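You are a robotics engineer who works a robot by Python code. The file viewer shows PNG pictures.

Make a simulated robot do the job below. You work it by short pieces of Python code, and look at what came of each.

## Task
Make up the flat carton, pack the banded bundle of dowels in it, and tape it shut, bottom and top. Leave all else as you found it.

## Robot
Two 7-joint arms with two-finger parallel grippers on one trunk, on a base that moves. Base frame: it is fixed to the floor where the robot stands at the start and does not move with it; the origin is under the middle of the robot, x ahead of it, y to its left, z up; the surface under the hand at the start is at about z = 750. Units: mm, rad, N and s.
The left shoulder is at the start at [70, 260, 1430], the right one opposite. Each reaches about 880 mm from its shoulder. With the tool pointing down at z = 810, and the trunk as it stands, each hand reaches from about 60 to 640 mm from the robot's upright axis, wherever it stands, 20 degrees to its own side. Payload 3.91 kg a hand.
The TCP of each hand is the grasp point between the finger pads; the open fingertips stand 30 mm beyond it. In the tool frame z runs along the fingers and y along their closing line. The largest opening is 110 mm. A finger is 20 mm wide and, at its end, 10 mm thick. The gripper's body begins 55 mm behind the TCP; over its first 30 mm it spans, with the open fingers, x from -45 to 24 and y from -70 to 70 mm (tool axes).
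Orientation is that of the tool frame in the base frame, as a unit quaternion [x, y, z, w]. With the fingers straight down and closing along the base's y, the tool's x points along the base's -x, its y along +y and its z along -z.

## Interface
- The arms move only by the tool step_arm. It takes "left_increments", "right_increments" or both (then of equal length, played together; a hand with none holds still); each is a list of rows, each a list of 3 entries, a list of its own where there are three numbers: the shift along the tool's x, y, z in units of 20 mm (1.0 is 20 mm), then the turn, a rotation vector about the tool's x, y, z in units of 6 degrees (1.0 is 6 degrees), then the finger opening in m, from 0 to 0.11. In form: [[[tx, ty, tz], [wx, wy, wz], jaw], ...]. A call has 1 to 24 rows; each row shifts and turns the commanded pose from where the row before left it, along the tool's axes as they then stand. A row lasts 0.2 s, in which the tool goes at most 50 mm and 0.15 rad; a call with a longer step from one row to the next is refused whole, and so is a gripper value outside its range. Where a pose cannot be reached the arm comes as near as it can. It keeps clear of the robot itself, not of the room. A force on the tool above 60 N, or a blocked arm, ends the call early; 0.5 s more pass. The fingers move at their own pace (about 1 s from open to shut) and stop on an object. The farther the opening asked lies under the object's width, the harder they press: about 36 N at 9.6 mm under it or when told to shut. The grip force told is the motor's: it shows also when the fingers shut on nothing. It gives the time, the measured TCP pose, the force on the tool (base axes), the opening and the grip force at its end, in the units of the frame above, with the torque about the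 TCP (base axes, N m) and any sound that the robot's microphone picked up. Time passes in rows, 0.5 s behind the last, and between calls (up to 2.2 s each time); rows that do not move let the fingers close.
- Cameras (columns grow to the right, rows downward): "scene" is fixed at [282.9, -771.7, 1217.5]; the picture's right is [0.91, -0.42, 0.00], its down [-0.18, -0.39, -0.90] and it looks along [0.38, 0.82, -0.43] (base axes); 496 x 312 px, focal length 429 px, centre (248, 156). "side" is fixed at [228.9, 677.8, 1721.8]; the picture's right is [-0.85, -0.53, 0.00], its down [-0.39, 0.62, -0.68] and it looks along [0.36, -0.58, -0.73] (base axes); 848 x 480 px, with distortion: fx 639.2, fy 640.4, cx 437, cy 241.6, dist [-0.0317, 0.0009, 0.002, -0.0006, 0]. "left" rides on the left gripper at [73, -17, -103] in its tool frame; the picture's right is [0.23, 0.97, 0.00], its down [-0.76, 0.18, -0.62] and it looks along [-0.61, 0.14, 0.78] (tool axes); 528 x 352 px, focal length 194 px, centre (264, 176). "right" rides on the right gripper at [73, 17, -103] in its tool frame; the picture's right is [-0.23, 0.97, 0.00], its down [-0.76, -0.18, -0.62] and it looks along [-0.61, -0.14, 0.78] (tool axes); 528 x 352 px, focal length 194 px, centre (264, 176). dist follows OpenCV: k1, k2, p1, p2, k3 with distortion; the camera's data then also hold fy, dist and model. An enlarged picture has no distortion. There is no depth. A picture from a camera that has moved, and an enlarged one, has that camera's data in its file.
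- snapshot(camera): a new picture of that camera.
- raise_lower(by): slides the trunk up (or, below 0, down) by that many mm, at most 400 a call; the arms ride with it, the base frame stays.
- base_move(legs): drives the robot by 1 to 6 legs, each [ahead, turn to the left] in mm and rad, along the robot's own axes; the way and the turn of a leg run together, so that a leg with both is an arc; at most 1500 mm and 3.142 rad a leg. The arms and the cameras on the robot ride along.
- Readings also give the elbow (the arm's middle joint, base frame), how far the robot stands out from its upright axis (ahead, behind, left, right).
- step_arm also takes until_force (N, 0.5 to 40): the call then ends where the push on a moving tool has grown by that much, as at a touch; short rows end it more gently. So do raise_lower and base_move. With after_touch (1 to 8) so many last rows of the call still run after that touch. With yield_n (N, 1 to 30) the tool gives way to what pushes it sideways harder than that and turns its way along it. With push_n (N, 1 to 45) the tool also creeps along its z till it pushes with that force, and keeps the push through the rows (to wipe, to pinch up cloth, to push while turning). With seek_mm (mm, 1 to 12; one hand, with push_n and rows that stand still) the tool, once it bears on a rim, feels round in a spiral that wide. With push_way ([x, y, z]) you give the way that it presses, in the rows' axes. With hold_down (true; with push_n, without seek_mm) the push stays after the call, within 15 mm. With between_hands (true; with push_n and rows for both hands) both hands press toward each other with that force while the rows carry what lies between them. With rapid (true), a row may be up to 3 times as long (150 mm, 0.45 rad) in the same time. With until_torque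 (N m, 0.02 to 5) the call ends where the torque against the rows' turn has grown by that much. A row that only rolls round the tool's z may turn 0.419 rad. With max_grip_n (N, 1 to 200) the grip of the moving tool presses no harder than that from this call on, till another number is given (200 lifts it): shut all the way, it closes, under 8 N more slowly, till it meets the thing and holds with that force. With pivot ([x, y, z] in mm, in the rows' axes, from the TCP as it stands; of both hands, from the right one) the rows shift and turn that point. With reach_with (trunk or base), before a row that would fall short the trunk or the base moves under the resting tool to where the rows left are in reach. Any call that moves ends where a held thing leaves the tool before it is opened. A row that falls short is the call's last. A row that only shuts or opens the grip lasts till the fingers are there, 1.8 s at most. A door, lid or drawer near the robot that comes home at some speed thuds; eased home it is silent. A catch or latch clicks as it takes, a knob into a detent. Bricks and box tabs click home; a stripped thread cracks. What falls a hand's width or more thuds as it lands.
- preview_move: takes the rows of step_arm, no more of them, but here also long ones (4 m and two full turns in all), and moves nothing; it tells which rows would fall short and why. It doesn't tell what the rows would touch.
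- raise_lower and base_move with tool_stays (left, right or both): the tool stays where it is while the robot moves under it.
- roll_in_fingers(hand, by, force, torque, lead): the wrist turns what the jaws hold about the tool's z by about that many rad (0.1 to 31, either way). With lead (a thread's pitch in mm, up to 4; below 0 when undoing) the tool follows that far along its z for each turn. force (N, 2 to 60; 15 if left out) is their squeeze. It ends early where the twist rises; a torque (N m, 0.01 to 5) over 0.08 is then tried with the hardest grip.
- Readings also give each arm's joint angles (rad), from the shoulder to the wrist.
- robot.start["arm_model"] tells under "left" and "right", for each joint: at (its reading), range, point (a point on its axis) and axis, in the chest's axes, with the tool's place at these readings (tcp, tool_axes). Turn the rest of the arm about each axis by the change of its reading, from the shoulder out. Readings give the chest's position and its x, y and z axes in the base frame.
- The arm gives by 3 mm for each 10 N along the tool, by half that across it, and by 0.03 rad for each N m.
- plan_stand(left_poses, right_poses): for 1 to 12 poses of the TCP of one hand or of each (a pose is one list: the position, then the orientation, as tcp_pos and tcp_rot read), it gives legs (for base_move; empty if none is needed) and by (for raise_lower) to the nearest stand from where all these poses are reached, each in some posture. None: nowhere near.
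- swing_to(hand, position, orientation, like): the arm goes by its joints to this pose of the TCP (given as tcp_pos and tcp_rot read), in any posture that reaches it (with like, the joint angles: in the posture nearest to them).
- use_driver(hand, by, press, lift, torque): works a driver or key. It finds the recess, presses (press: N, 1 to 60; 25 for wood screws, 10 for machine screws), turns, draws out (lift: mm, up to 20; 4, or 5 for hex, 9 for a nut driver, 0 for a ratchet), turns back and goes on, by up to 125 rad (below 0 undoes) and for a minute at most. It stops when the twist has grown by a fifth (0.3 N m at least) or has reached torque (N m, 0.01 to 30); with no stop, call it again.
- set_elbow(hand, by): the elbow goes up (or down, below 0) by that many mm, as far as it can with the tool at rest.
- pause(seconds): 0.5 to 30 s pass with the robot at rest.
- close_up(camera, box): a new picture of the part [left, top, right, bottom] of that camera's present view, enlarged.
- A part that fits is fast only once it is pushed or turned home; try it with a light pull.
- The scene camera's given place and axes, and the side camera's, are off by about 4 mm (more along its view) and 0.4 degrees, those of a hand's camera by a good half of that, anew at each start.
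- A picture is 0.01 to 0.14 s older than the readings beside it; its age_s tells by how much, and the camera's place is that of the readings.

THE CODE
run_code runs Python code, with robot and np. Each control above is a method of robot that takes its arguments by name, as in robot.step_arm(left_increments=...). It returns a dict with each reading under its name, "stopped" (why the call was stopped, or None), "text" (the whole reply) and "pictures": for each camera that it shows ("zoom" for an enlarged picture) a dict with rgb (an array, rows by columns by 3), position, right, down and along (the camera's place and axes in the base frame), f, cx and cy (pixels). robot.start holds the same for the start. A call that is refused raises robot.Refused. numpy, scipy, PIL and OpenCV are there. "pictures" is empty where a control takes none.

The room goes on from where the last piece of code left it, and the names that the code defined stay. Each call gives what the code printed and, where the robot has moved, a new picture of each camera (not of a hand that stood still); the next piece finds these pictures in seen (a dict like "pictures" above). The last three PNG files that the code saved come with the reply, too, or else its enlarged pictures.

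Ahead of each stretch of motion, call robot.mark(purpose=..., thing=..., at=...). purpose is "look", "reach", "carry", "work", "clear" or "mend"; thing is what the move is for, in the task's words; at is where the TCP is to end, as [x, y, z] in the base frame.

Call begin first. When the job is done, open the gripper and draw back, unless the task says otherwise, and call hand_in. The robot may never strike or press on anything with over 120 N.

Request:
begin()

```text
The code runs in /workdir/runs/start0.
time: 0.0
left_tcp_pos: [441.0, 121.4, 928.8]
left_tcp_rot: [-0.001, 1.0, 0.0, 0.0]
left_force: [0.3, -0.5, -0.2]
left_wrist_torque: [-0.03, 0.01, -0.02]
left_finger_gap: 109.9
left_finger_force: 0.1
left_joint angles: [0.147, -0.061, -0.342, 1.7, -0.028, -1.857, 0.374]
left_elbow: [155.2, 226.8, 1058.7]
right_tcp_pos: [462.5, -178.8, 936.2]
right_tcp_rot: [0.0, 1.0, 0.0, 0.0]
right_force: [0.7, -0.7, -1.2]
right_wrist_torque: [0.0, 0.02, -0.04]
right_finger_gap: 109.8
right_finger_force: 0.0
right_joint angles: [0.166, -0.096, -0.079, 1.698, -0.267, -1.881, 0.349]
right_elbow: [163.8, -221.9, 1063.9]
trunk travel left (down, up): [-940.0, 0.0]
robot x, y, heading: [-0.9, 3.4, 0.001]
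stands out: [511.0, 284.0, 323.0, 323.0]
chest position: [-0.1, 0.7, 1430.8]
chest axes: [[1.0, 0.0, -0.0001], [0.0, 1.0, 0.0], [0.0001, 0.0, 1.0]]
at 0 s; pictures: scene, right, left, side
```

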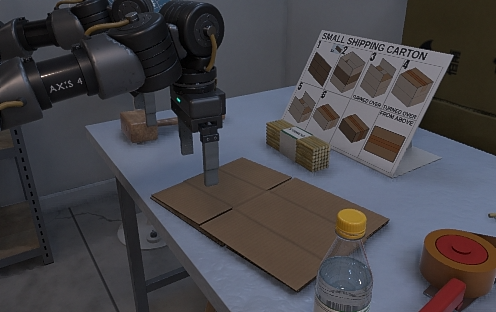

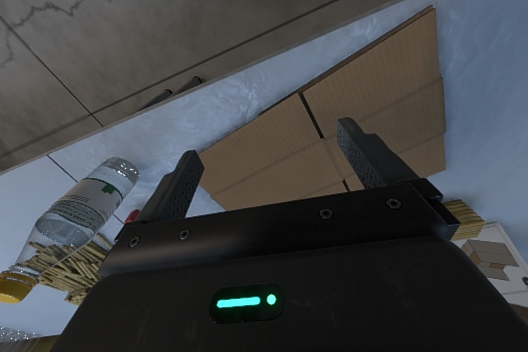

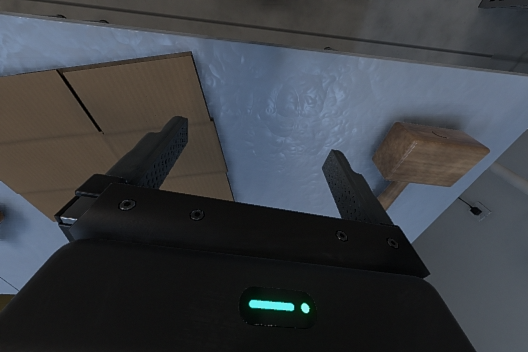

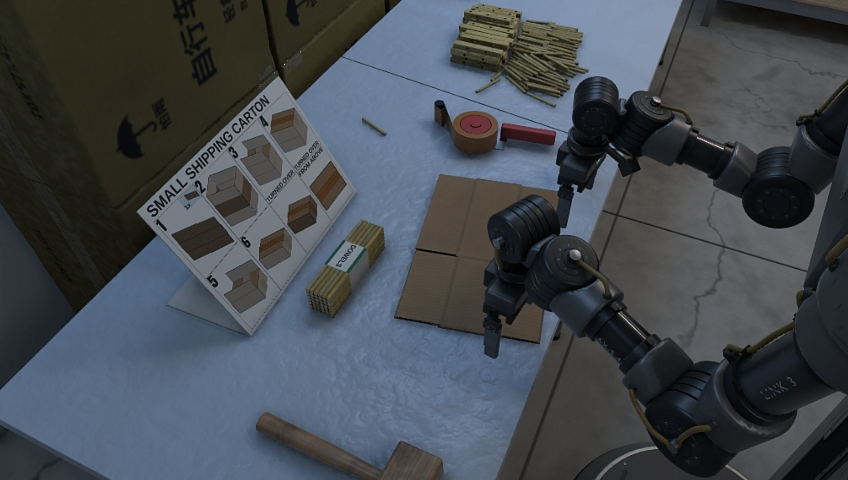

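```python
from PIL import Image
import cv2
def save(p,name): Image.fromarray(np.asarray(p['rgb']).astype(np.uint8)).save(name)
r=robot.close_up(camera='scene',box=[275,20,460,185]); save(r['pictures']['zoom'],'a.png')
print({k:(v if k!='rgb' else v.shape) for k,v in r['pictures']['zoom'].items()})
r=robot.close_up(camera='side',box=[130,70,365,340]); save(r['pictures']['zoom'],'b.png')
r=robot.close_up(camera='side',box=[415,80,575,180]); save(r['pictures']['zoom'],'c.png')
print(robot.start.keys())
print(robot.start['arm_model'])
```

```text
{'position': array([ 282.9, -771.7, 1217.5]), 'right': array([ 0.9089, -0.417 ,  0.    ]), 'down': array([-0.1792, -0.3905, -0.903 ]), 'along': array([ 0.3766,  0.8207, -0.4296]), 'f': 810.5, 'cx': 27.1, 'cy': 257.2, 'age_s': 0.051, 'rgb': (312, 496, 3)}
dict_keys(['stopped', 'text', 'time', 'left_tcp_pos', 'left_tcp_rot', 'left_force', 'left_wrist_torque', 'left_finger_gap', 'left_finger_force', 'left_joint angles', 'left_elbow', 'right_tcp_pos', 'right_tcp_rot', 'right_force', 'right_wrist_torque', 'right_finger_gap', 'right_finger_force', 'right_joint angles', 'right_elbow', 'trunk travel left (down, up)', 'robot x, y, heading', 'stands out', 'chest position', 'chest axes', 'pictures', 'arm_model'])
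{'left': {'at': [0.14591, -0.06074, -0.34174, 1.69995, -0.02775, -1.8579, 0.37333], 'range': [[-1.15192, 2.96706], [-0.40143, 2.56563], [-2.56563, 2.56563], [0.03491, 2.51327], [-1.46608, 1.46608], [-2.00713, 2.00713], [-3.00197, 3.00197]], 'point': [[69.8, 187.8, 0.1], [69.8, 260.2, 0.1], [86.3, 253.3, -112.0], [153.6, 226.8, -368.7], [371.3, 148.5, -332.8], [440.5, 121.3, -310.8], [440.5, 121.3, -365.8]], 'axis': [[0.0, -1.0, 0.0], [0.9894, 0.0, 0.1456], [-0.1453, 0.0607, 0.9875], [-0.3398, -0.9405, 0.0078], [-0.2637, 0.1033, 0.9591], [-0.3647, -0.9311, 0.0], [-0.0001, 0.0, 1.0]], 'slides': [False, False, False, False, False, False, False], 'tcp': [440.5, 121.3, -500.8], 'tool_axes': [[-1.0, 0.0001, -0.0001], [0.0001, 1.0, 0.0], [0.0001, 0.0, -1.0]]}, 'right': {'at': [0.16581, -0.09529, -0.07871, 1.69768, -0.26686, -1.88129, 0.34819], 'range': [[-1.15192, 2.96706], [-0.40143, 2.56563], [-2.56563, 2.56563], [0.03491, 2.51327], [-1.46608, 1.46608], [-2.00713, 2.00713], [-3.00197, 3.00197]], 'point': [[69.8, -187.8, 0.1], [69.8, -260.1, 0.1], [88.5, -249.3, -111.4], [162.5, -221.7, -366.1], [392.6, -203.3, -327.2], [462.0, -178.1, -303.5], [462.0, -178.1, -358.5]], 'axis': [[0.0, -1.0, 0.0], [-0.9863, 0.0, -0.1651], [0.1644, 0.0951, -0.9818], [0.0931, -0.9924, -0.0805], [0.2873, 0.1042, -0.9521], [0.3412, -0.94, 0.0001], [0.0002, 0.0, -1.0]], 'slides': [False, False, False, False, False, False, False], 'tcp': [462.0, -178.1, -493.5], 'tool_axes': [[-1.0, 0.0, -0.0002], [0.0, 1.0, 0.0], [0.0002, 0.0, -1.0]]}}
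at 0 s; pictures: a.png, b.png, c.png
```

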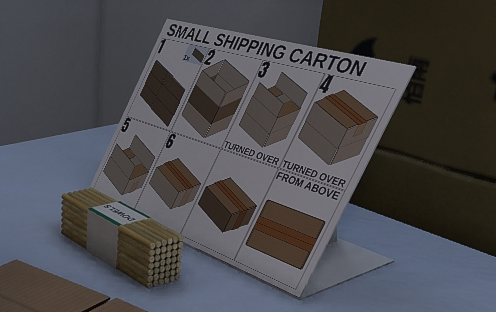

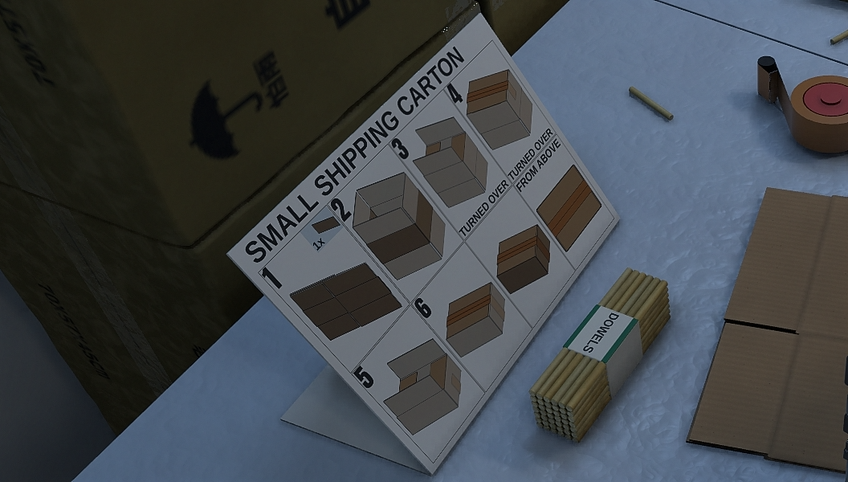

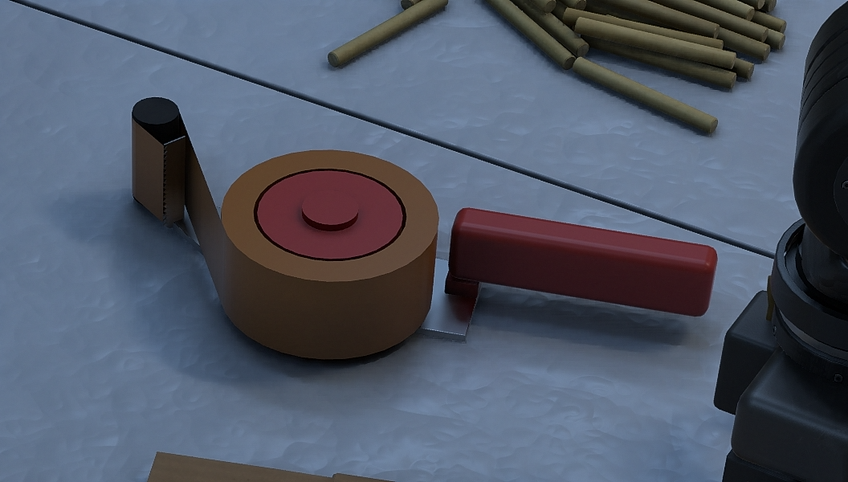

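```python
def zoom(cam,box,name=None,gain=1.0):
    p=robot.close_up(camera=cam,box=[int(b) for b in box])['pictures']['zoom']
    if name:
        im=np.clip(np.asarray(p['rgb']).astype(float)*gain,0,255).astype(np.uint8)
        Image.fromarray(im).save(name)
    return p
ims=[]
for box in ([295,35,375,95],[360,45,440,110],[280,85,360,145],[335,100,415,170]):
    p=zoom('scene',box); ims.append(np.asarray(p['rgb']))
im=np.vstack([np.hstack(ims[:2]),np.hstack(ims[2:])])
Image.fromarray(np.clip(im*1.8,0,255).astype(np.uint8)).resize((1488,936),Image.LANCZOS).save('a.png')
p=zoom('side',[160,90,320,240],'b.png',1.9)
p=zoom('side',[200,160,360,320],'c.png',1.9)
```

```text
at 0 s; pictures: a.png, b.png, c.png
```

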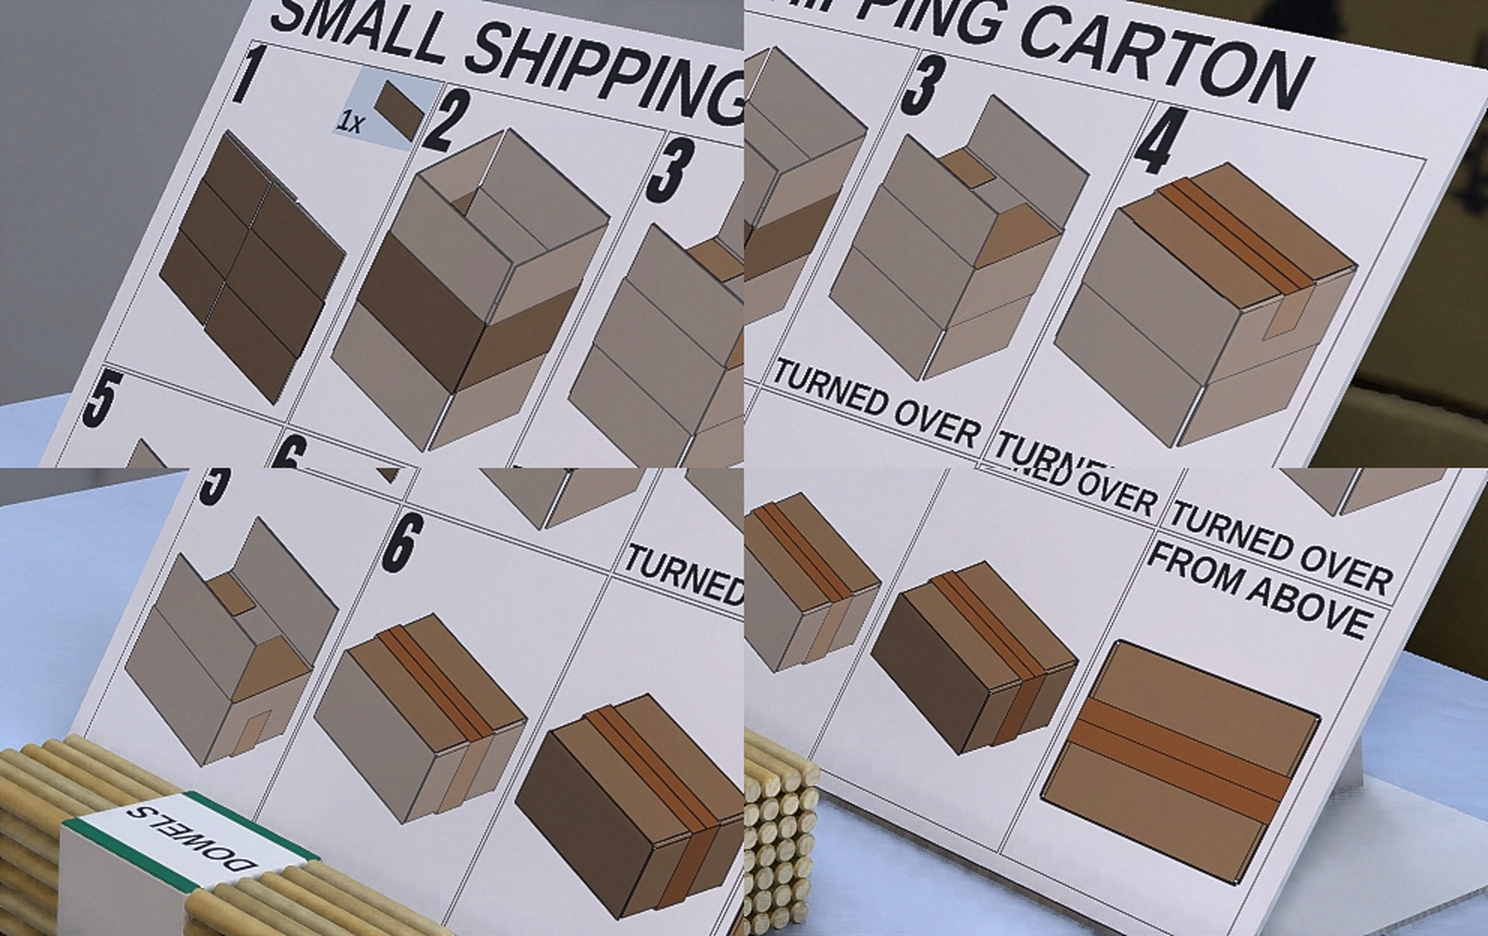

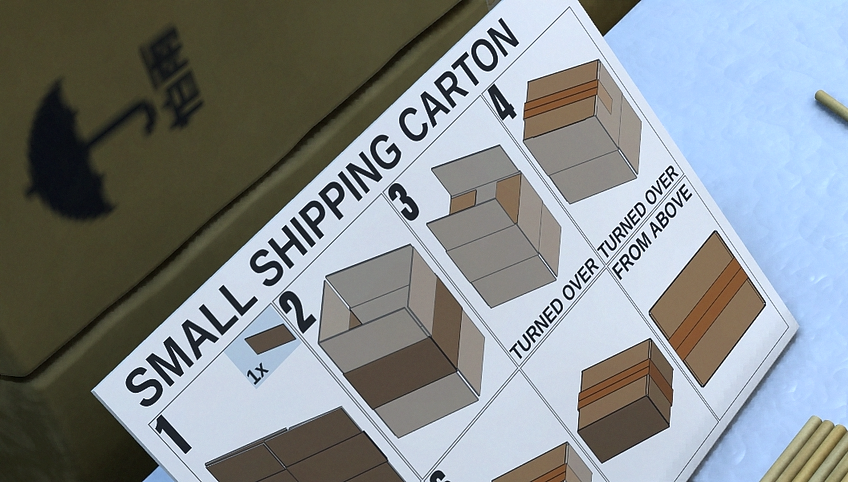

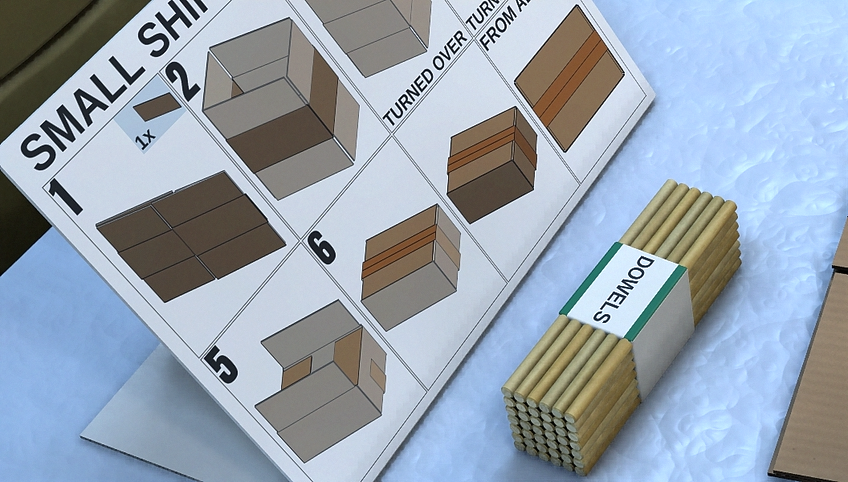

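```python
def zoomL(cam,box,name,gain=1.6,scale=None):
    p=robot.close_up(camera=cam,box=[int(b) for b in box])['pictures']['zoom']
    im=Image.fromarray(np.clip(np.asarray(p['rgb']).astype(float)*gain,0,255).astype(np.uint8))
    if scale: im=im.resize((im.width*scale,im.height*scale),Image.LANCZOS)
    im.save(name); p=dict(p); p['scale']=scale or 1
    return p
pa=zoomL('scene',[140,145,400,305],'a.png',1.8,3)
pb=zoomL('side',[370,160,600,360],'b.png',1.7,2)
pc=zoomL('right',[190,0,470,215],'c.png',1.6,3)
for c,p in robot.start['pictures'].items(): print(c,{k:(v if k!='rgb' else v.shape) for k,v in p.items()})
```

```text
scene {'position': array([ 282.9, -771.7, 1217.5]), 'right': array([ 0.9089, -0.417 ,  0.    ]), 'down': array([-0.1792, -0.3905, -0.903 ]), 'along': array([ 0.3766,  0.8207, -0.4296]), 'f': 428.6, 'cx': 248.0, 'cy': 156.0, 'age_s': 0.051, 'rgb': (312, 496, 3)}
right {'position': array([ 389. , -161.3, 1038.3]), 'right': array([ 0.2285,  0.9735, -0.    ]), 'down': array([ 0.7603, -0.1784,  0.6246]), 'along': array([ 0.6081, -0.1427, -0.781 ]), 'f': 193.9, 'cx': 264.0, 'cy': 176.0, 'age_s': 0.039, 'rgb': (352, 528, 3)}
left {'position': array([ 368.2,  104.3, 1031.2]), 'right': array([-2.265e-01,  9.740e-01,  3.000e-04]), 'down': array([0.7621, 0.1771, 0.6228]), 'along': array([ 0.6065,  0.1413, -0.7824]), 'f': 193.9, 'cx': 264.0, 'cy': 176.0, 'age_s': 0.022, 'rgb': (352, 528, 3)}
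side {'position': array([ 228.9,  677.8, 1721.8]), 'right': array([-0.8489, -0.5286,  0.    ]), 'down': array([-0.3854,  0.6189, -0.6844]), 'along': array([ 0.3618, -0.581 , -0.7291]), 'f': 639.2, 'cx': 437.0, 'cy': 241.6, 'fy': 640.4, 'dist': array([-0.0317,  0.0009,  0.002 , -0.0006,  0.    ]), 'model': 'radial', 'age_s': 0.028, 'rgb': (480, 848, 3)}
at 0 s; pictures: a.png, b.png, c.png
```

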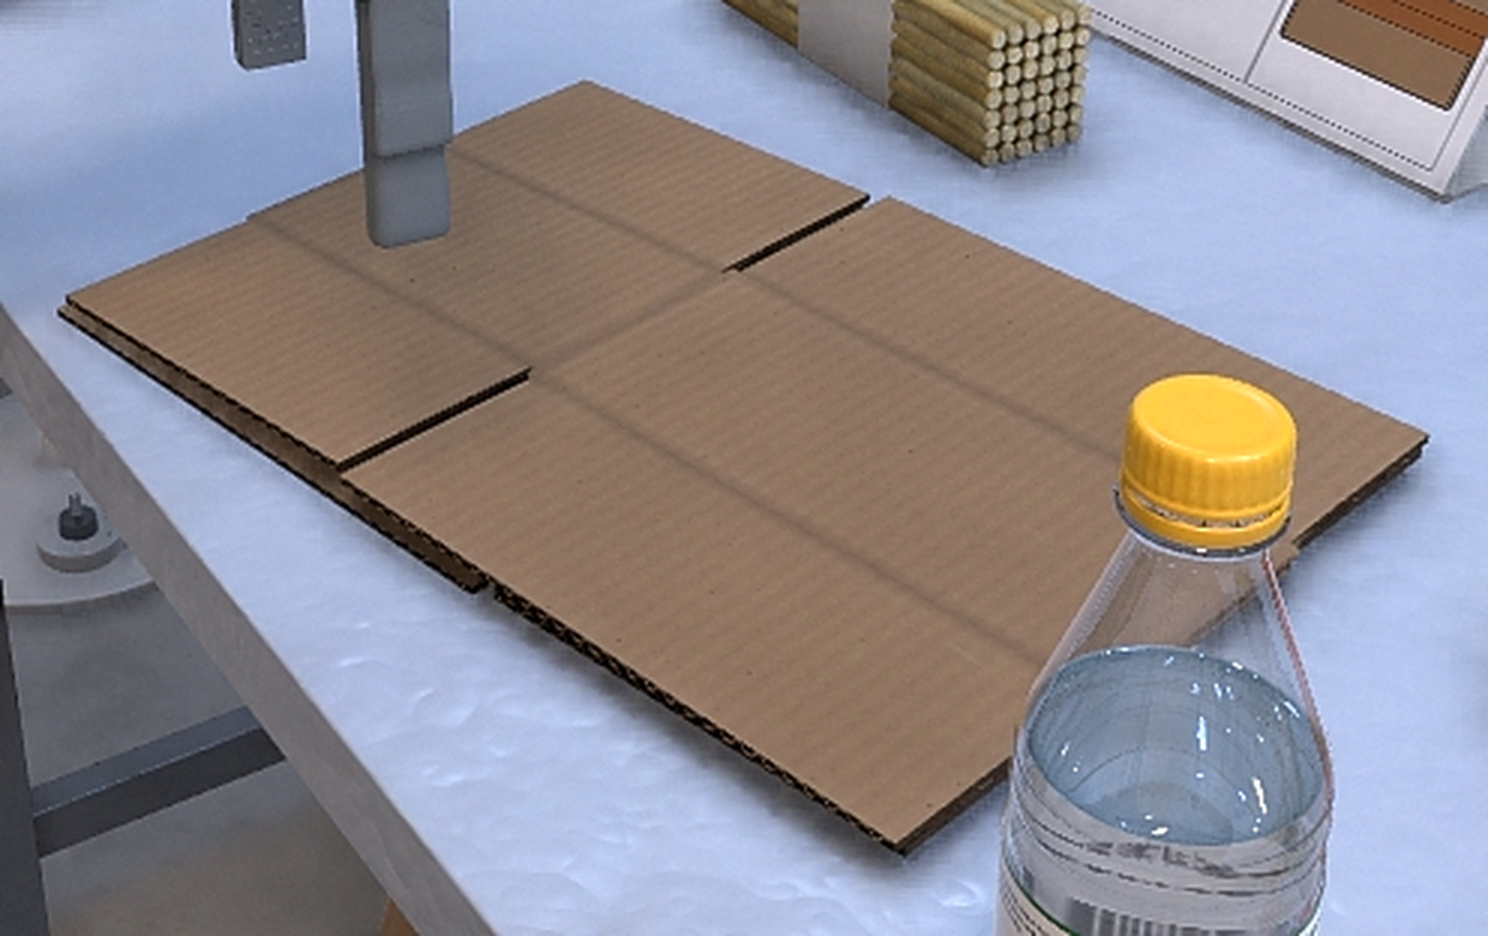

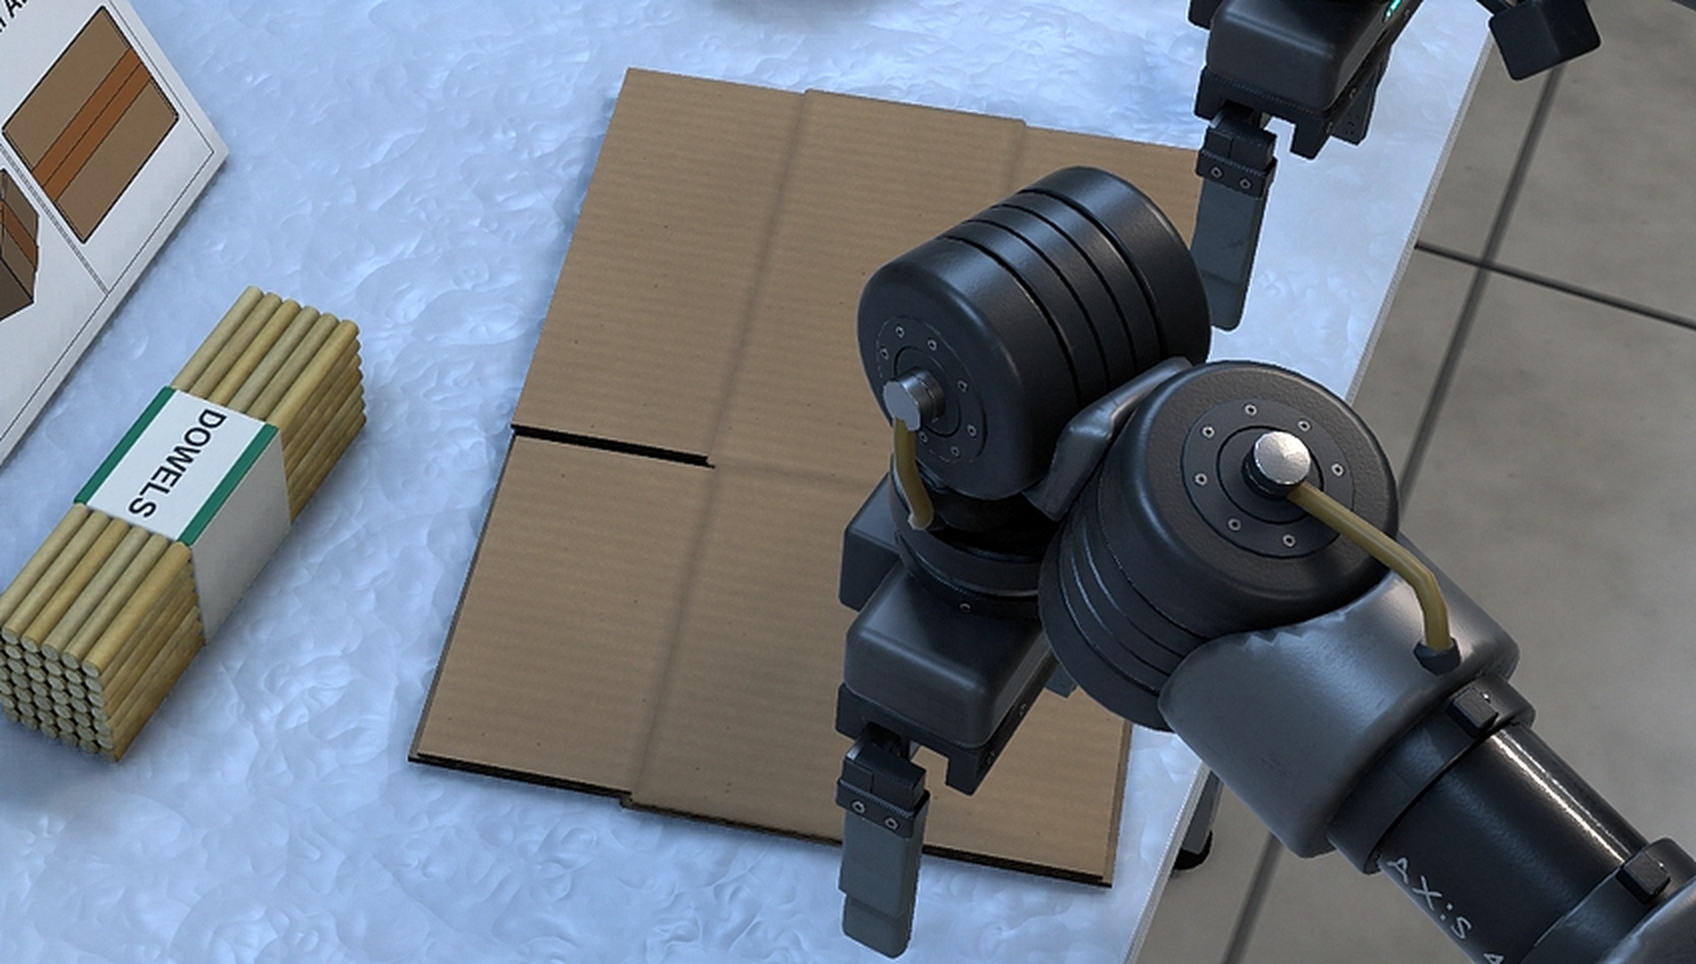

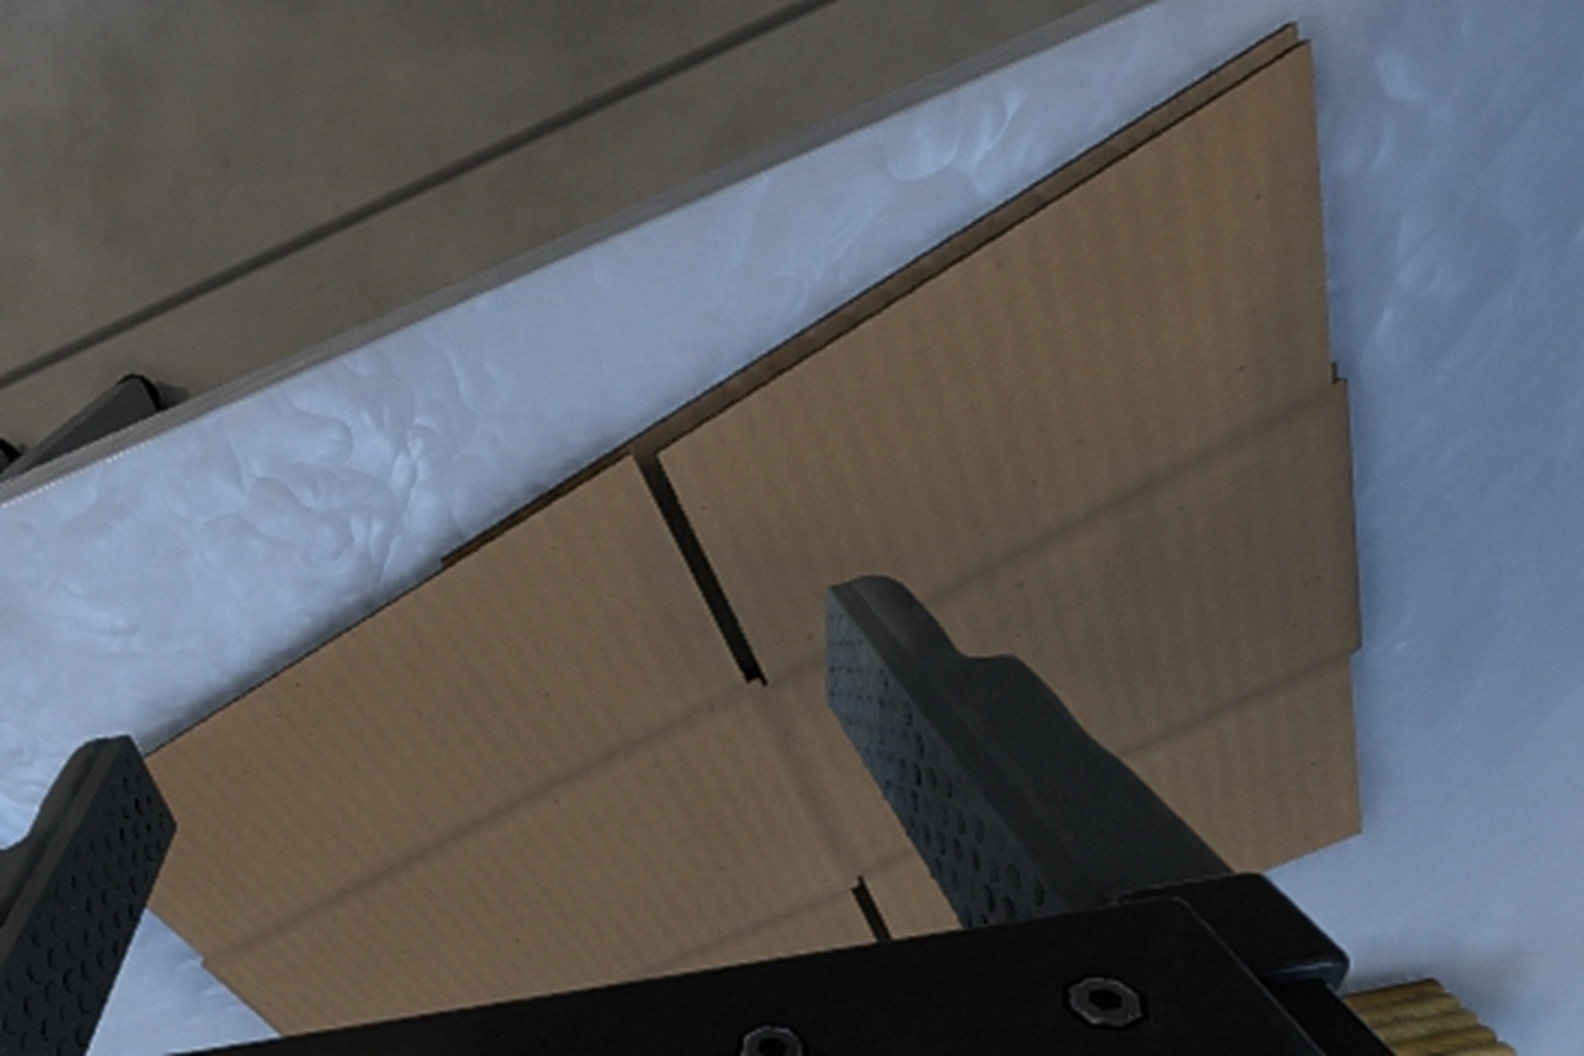

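```python
np.set_printoptions(precision=1,suppress=True,linewidth=150)
def ray(p,u,v):
    s=p.get('scale',1); u=u/s; v=v/s
    f=p['f']; fy=p.get('fy',f)
    x=(u-p['cx'])/f; y=(v-p['cy'])/fy
    if p.get('dist') is not None:
        K=np.array([[f,0,p['cx']],[0,fy,p['cy']],[0,0,1]])
        x,y=cv2.undistortPoints(np.array([[[u,v]]],float),K,np.array(p['dist'],float))[0,0]
    d=np.array(p['along'])+x*np.array(p['right'])+y*np.array(p['down'])
    return np.array(p['position'],float),d/np.linalg.norm(d)
def onz(p,u,v,z):
    o,d=ray(p,u,v); return o+d*(z-o[2])/d[2]
def onplane(p,u,v,p0,n):
    o,d=ray(p,u,v); n=np.array(n,float); return o+d*np.dot(np.array(p0)-o,n)/np.dot(d,n)
def tri(*obs):
    A=np.zeros((3,3));b=np.zeros(3);R=[]
    for p,u,v in obs:
        o,d=ray(p,u,v);M=np.eye(3)-np.outer(d,d);A+=M;b+=M@o;R.append((o,M))
    x=np.linalg.solve(A,b)
    return x,[round(float(np.linalg.norm(M@(x-o))),1) for o,M in R]
def proj(p,X):
    X=np.array(X,float)-np.array(p['position']); z=X@np.array(p['along'])
    x=X@np.array(p['right'])/z; y=X@np.array(p['down'])/z
    if p.get('dist') is not None:
        k1,k2,p1,p2,k3=p['dist']; r2=x*x+y*y; k=1+k1*r2+k2*r2*r2+k3*r2**3
        x,y=x*k+2*p1*x*y+p2*(r2+2*x*x), y*k+p1*(r2+2*y*y)+2*p2*x*y
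    s=p.get('scale',1)
    return np.stack([(p['cx']+p['f']*x)*s,(p['cy']+p.get('fy',p['f'])*y)*s],-1)
print('far left',tri((pa,585,80),(pb,418,752),(pc,1360,832)))
print('far right',tri((pa,1428,437),(pb,629,68)))
print('near left top',tri((pa,66,296),(pb,1103,877),(pc,1309,41)))
print('near left bot',tri((pa,58,311),(pb,1112,884),(pc,1296,23)))
print('slot far inner',tri((pa,730,271),(pb,710,461),(pc,857,880)))
print('slot near inner',tri((pa,530,373),(pc,757,684)))
print('slot far outer R',tri((pa,888,197),(pb,512,425)))
print('slot far outer L',tri((pa,869,196),(pb,516,436)))
print('left crease near',tri((pa,247,216),(pc,1346,380)))
print('left crease far',tri((pb,632,803),(pc,1361,648)))
for z in (757,):
  for n,(u,v) in dict(nr=(897,843),nslotR=(342,472),nslotL=(337,462),botslot=(480,590),fr=(1428,437)).items(): print(n,onz(pa,u,v,z))
  for n,(u,v) in dict(fr=(629,68),crfar=(807,90),crnear=(1024,120),fl=(418,752),nl=(1103,877)).items(): print(n,onz(pb,u,v,z))
print('table edge', onz(pa,0,302,750),onz(pa,500,936,750),onz(pb,1480,45,750),onz(pb,1122,962,750),onz(pc,0,505,750),onz(pc,1160,0,750))
```

```text
far left (array([671.5, 111.3, 755.6]), [0.8, 1.2, 1.8])
far right (array([ 809. , -267.5,  763.7]), [1.7, 1.7])
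near left top (array([422.2,  23.2, 756.1]), [1.8, 0.9, 1.5])
near left bot (array([418.6,  21.7, 752. ]), [1.9, 0.9, 1.9])
slot far inner (array([648.6, -72.3, 762. ]), [0.9, 2.9, 3.3])
slot near inner (array([ 555.5, -103.2,  759. ]), [0.7, 0.7])
slot far outer R (array([731.9, -47.8, 762.3]), [0.7, 0.7])
slot far outer L (array([726.5, -43.3, 762.1]), [1.3, 1.3])
left crease near (array([502.7,  59.4, 751.9]), [0.9, 0.9])
left crease far (array([588.8,  87.2, 755.6]), [0.6, 0.6])
nr [ 556.6 -351.4  757. ]
nslotR [ 478.8 -129.3  757. ]
nslotL [ 479.1 -123.2  757. ]
botslot [ 496.6 -205.7  757. ]
fr [ 814.2 -260.9  757. ]
fr [ 815.  -275.5  757. ]
crfar [ 735.  -306.6  757. ]
crnear [ 638.1 -341.9  757. ]
fl [672.  111.1 757. ]
nl [421.3  23.3 757. ]
table edge [402.   37.4 750. ] [ 451.7 -331.6  750. ] [ 478.  -514.9  750. ] [400.4  48.8 750. ] [ 448.3 -318.2  750. ] [407.   -5.8 750. ]
at 0 s; pictures: none, as the robot has not moved
```

```python
pa=zoomL('scene',[390,190,496,312],'a.png',2.0,3)
pb=zoomL('side',[425,90,565,165],'b.png',1.9,2)
pc=zoomL('right',[0,140,180,320],'c.png',1.8,3)
```

```text
at 0 s; pictures: a.png, b.png, c.png
```

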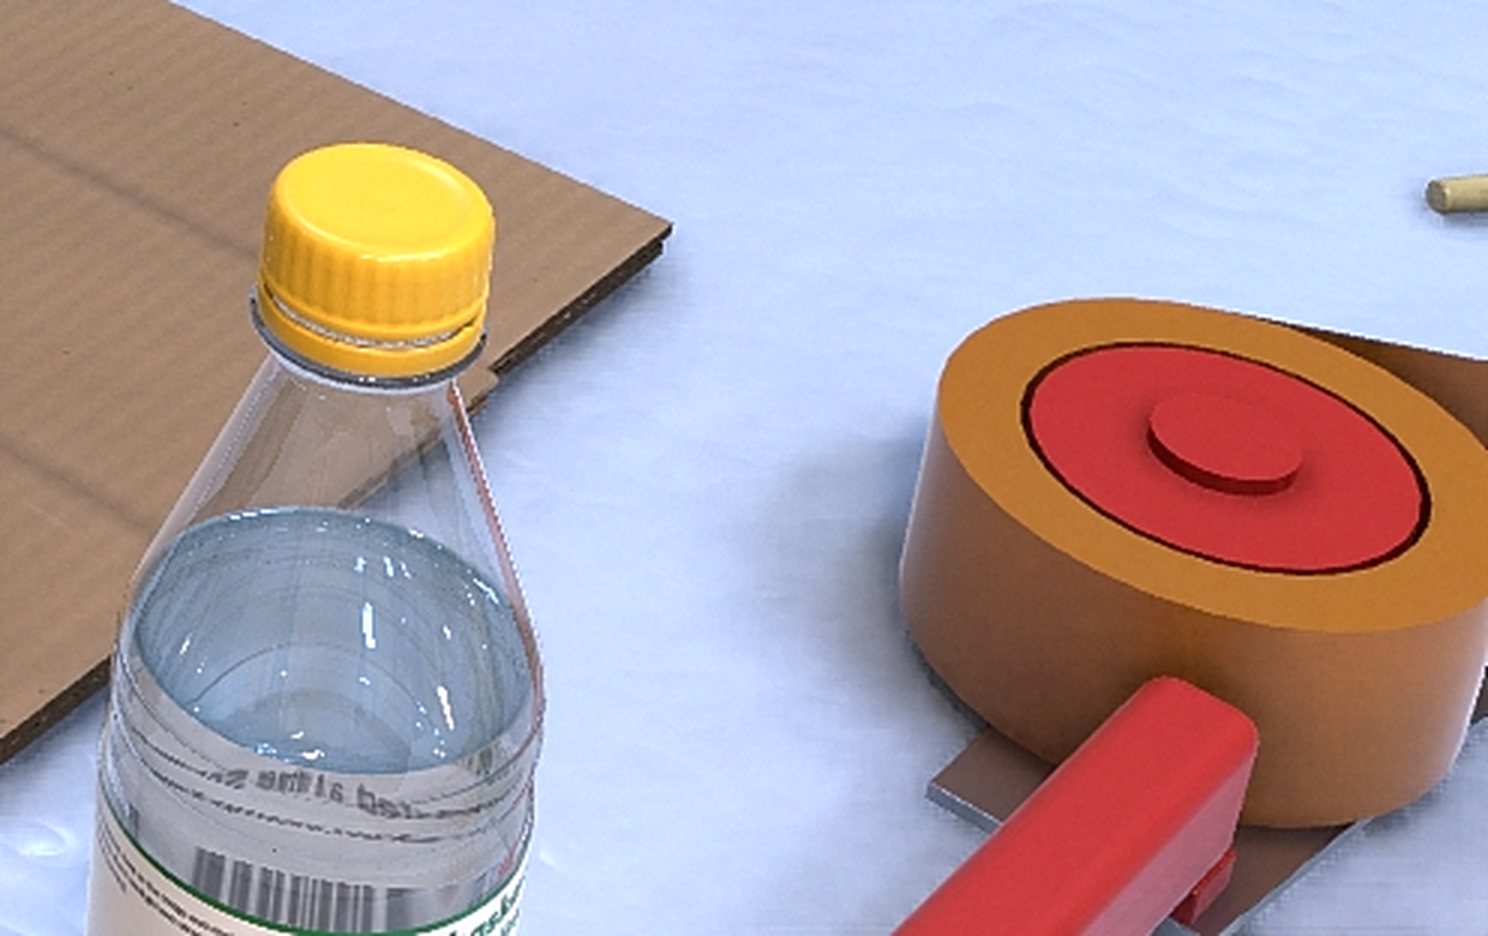

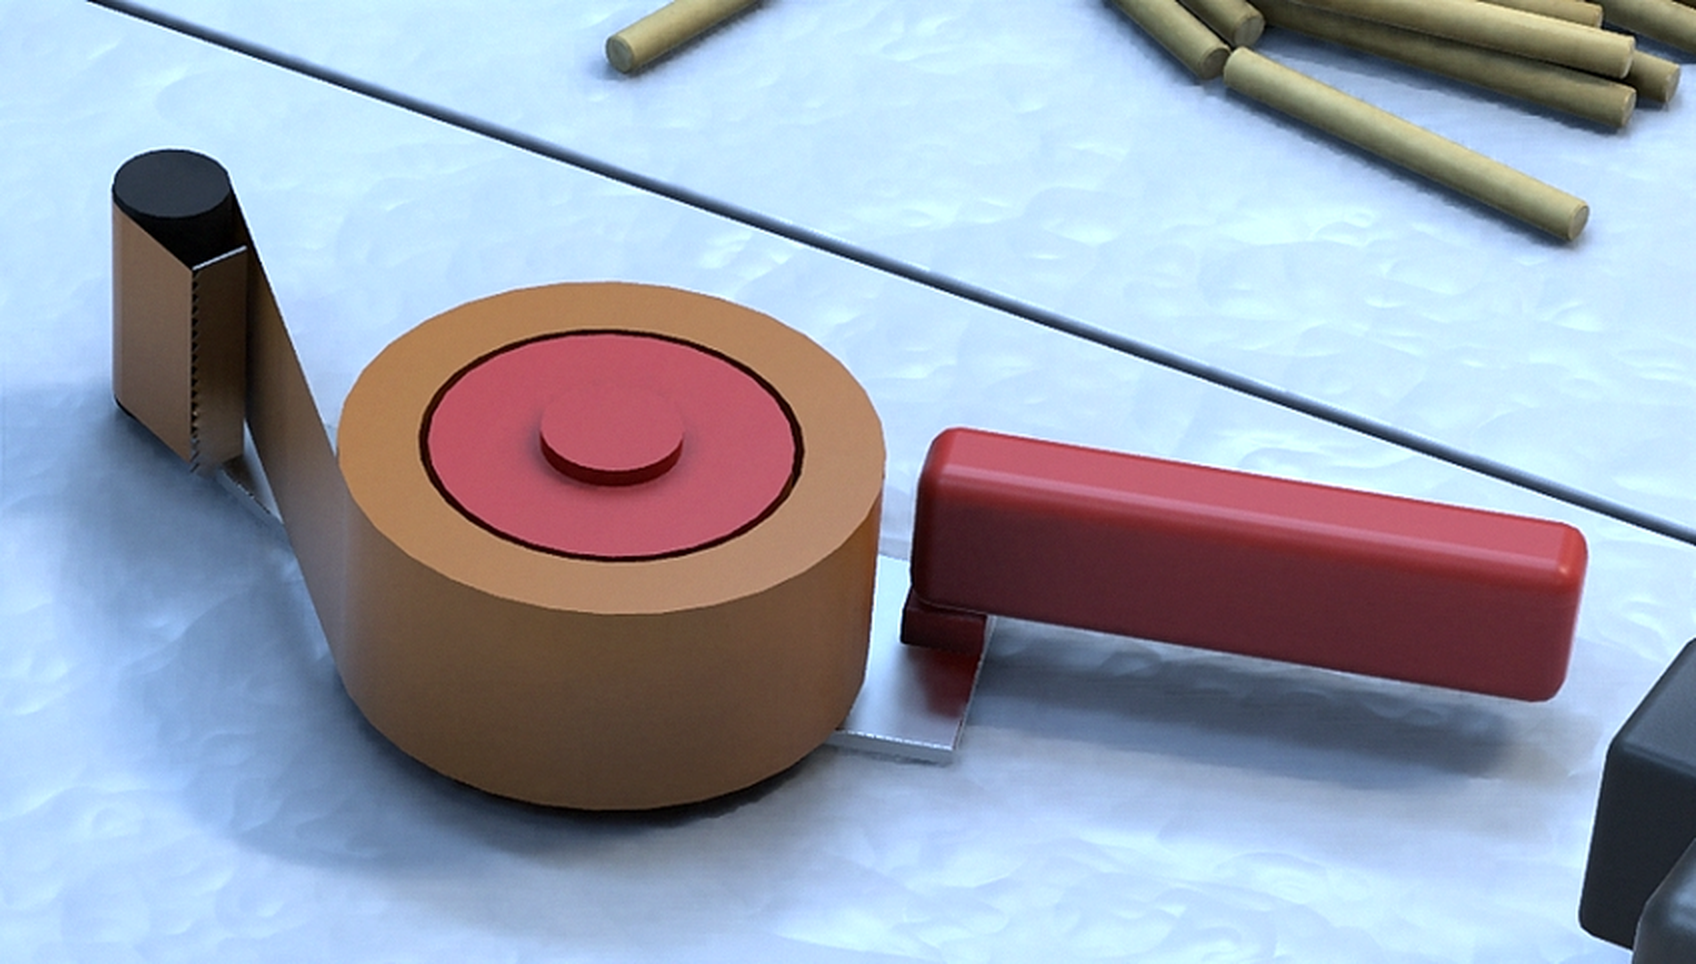

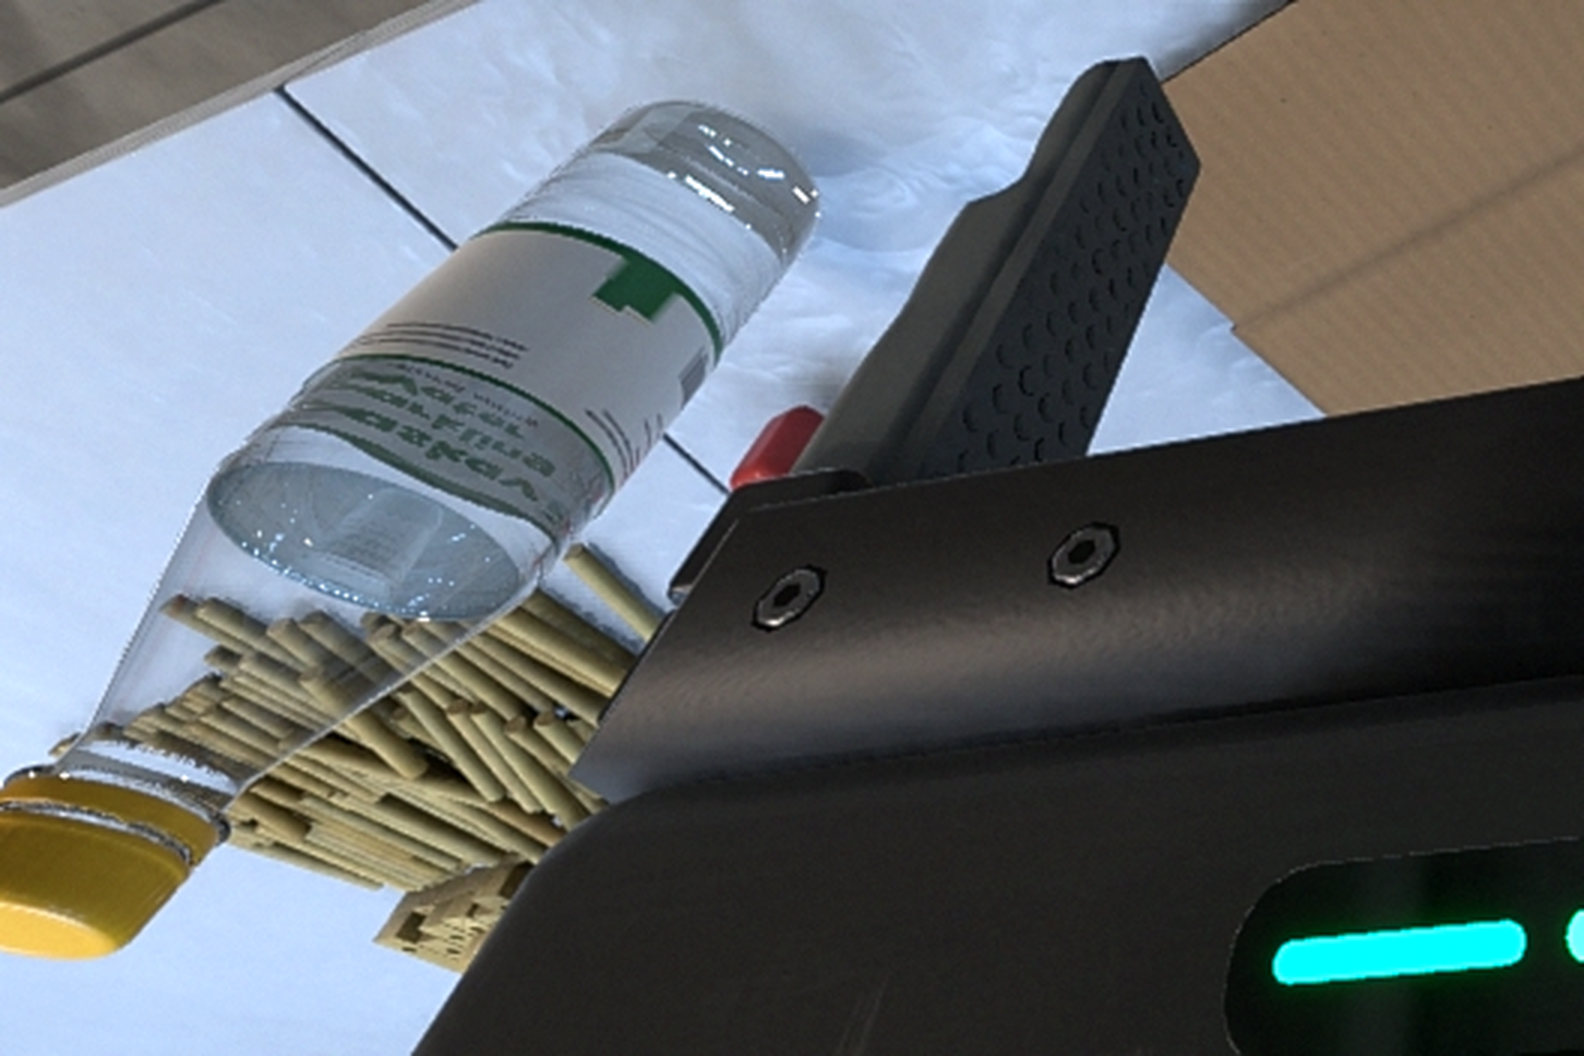

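```python
print('hub',tri((pa,1225,436),(pb,611,427)))
print('plate corner',tri((pa,930,783),(pb,953,746)))
print('cap',tri((pa,382,203),(pc,30,935)))
print('bottle base',onz(pc,700,185,750))
zt=806
for zt in (803,806):
  print(zt)
  for n,(u,v) in dict(roller=(172,183),rollerL=(112,186),rollerR=(232,183),bladetip=(193,268),bladeroot=(246,247),rollc=(611,445),rollL=(336,450),rollR=(886,450)).items(): print(n,onz(pb,u,v,zt))
for n,(u,v) in dict(h0a=(948,427),h0b=(925,470),h1a=(1580,525),h1b=(1575,575)).items(): print(n,onz(pb,u,v,796))
for n,(u,v) in dict(h0a=(1160,675),h0b=(1258,725),h1a=(900,930),h1b=(1095,930)).items(): print(n,onz(pa,u,v,796))
print('hb',onz(pb,1545,702,765),onz(pb,920,600,765))
print('roller bottom',onz(pb,114,400,756),onz(pb,193,465,756))
pa2=zoomL('scene',[255,110,340,180],'a.png',2.0,3)
pb2=zoomL('side',[295,210,400,325],'b.png',1.9,2)
pc2=zoomL('side',[240,300,560,480],'c.png',1.8,2)
```

```text
hub (array([ 805.6, -423.1,  810. ]), [2.0, 2.0])
plate corner (array([ 730.2, -432.6,  756.5]), [1.8, 1.8])
cap (array([ 544.1, -467.9,  962.8]), [0.1, 0.1])
bottle base [ 541.3 -474.8  750. ]
803
roller [ 929.9 -458.5  803. ]
rollerL [ 939.8 -451.1  803. ]
rollerR [ 919.4 -465.   803. ]
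bladetip [ 910.6 -435.5  803. ]
bladeroot [ 905.3 -447.4  803. ]
rollc [ 809.4 -428.5  803. ]
rollL [ 854.6 -398.4  803. ]
rollR [ 762.5 -455.8  803. ]
806
roller [ 927.6 -454.8  806. ]
rollerL [ 937.5 -447.4  806. ]
rollerR [ 917.2 -461.3  806. ]
bladetip [ 908.4 -431.9  806. ]
bladeroot [ 903.1 -443.7  806. ]
rollc [ 807.5 -424.9  806. ]
rollL [ 852.6 -394.9  806. ]
rollR [ 760.8 -452.1  806. ]
h0a [ 759.7 -477.7  796. ]
h0b [ 756.9 -462.7  796. ]
h1a [ 639.2 -515.   796. ]
h1b [ 633.3 -499.8  796. ]
h0a [ 749.9 -458.7  796. ]
h0b [ 755.4 -475.9  796. ]
h1a [ 658.9 -486.2  796. ]
h1b [ 689. -500.  796.]
hb [ 634.6 -498.6  765. ] [ 755.2 -462.2  765. ]
roller bottom [ 934.9 -443.8  756. ] [ 909.1 -433.4  756. ]
at 0 s; pictures: a.png, b.png, c.png
```

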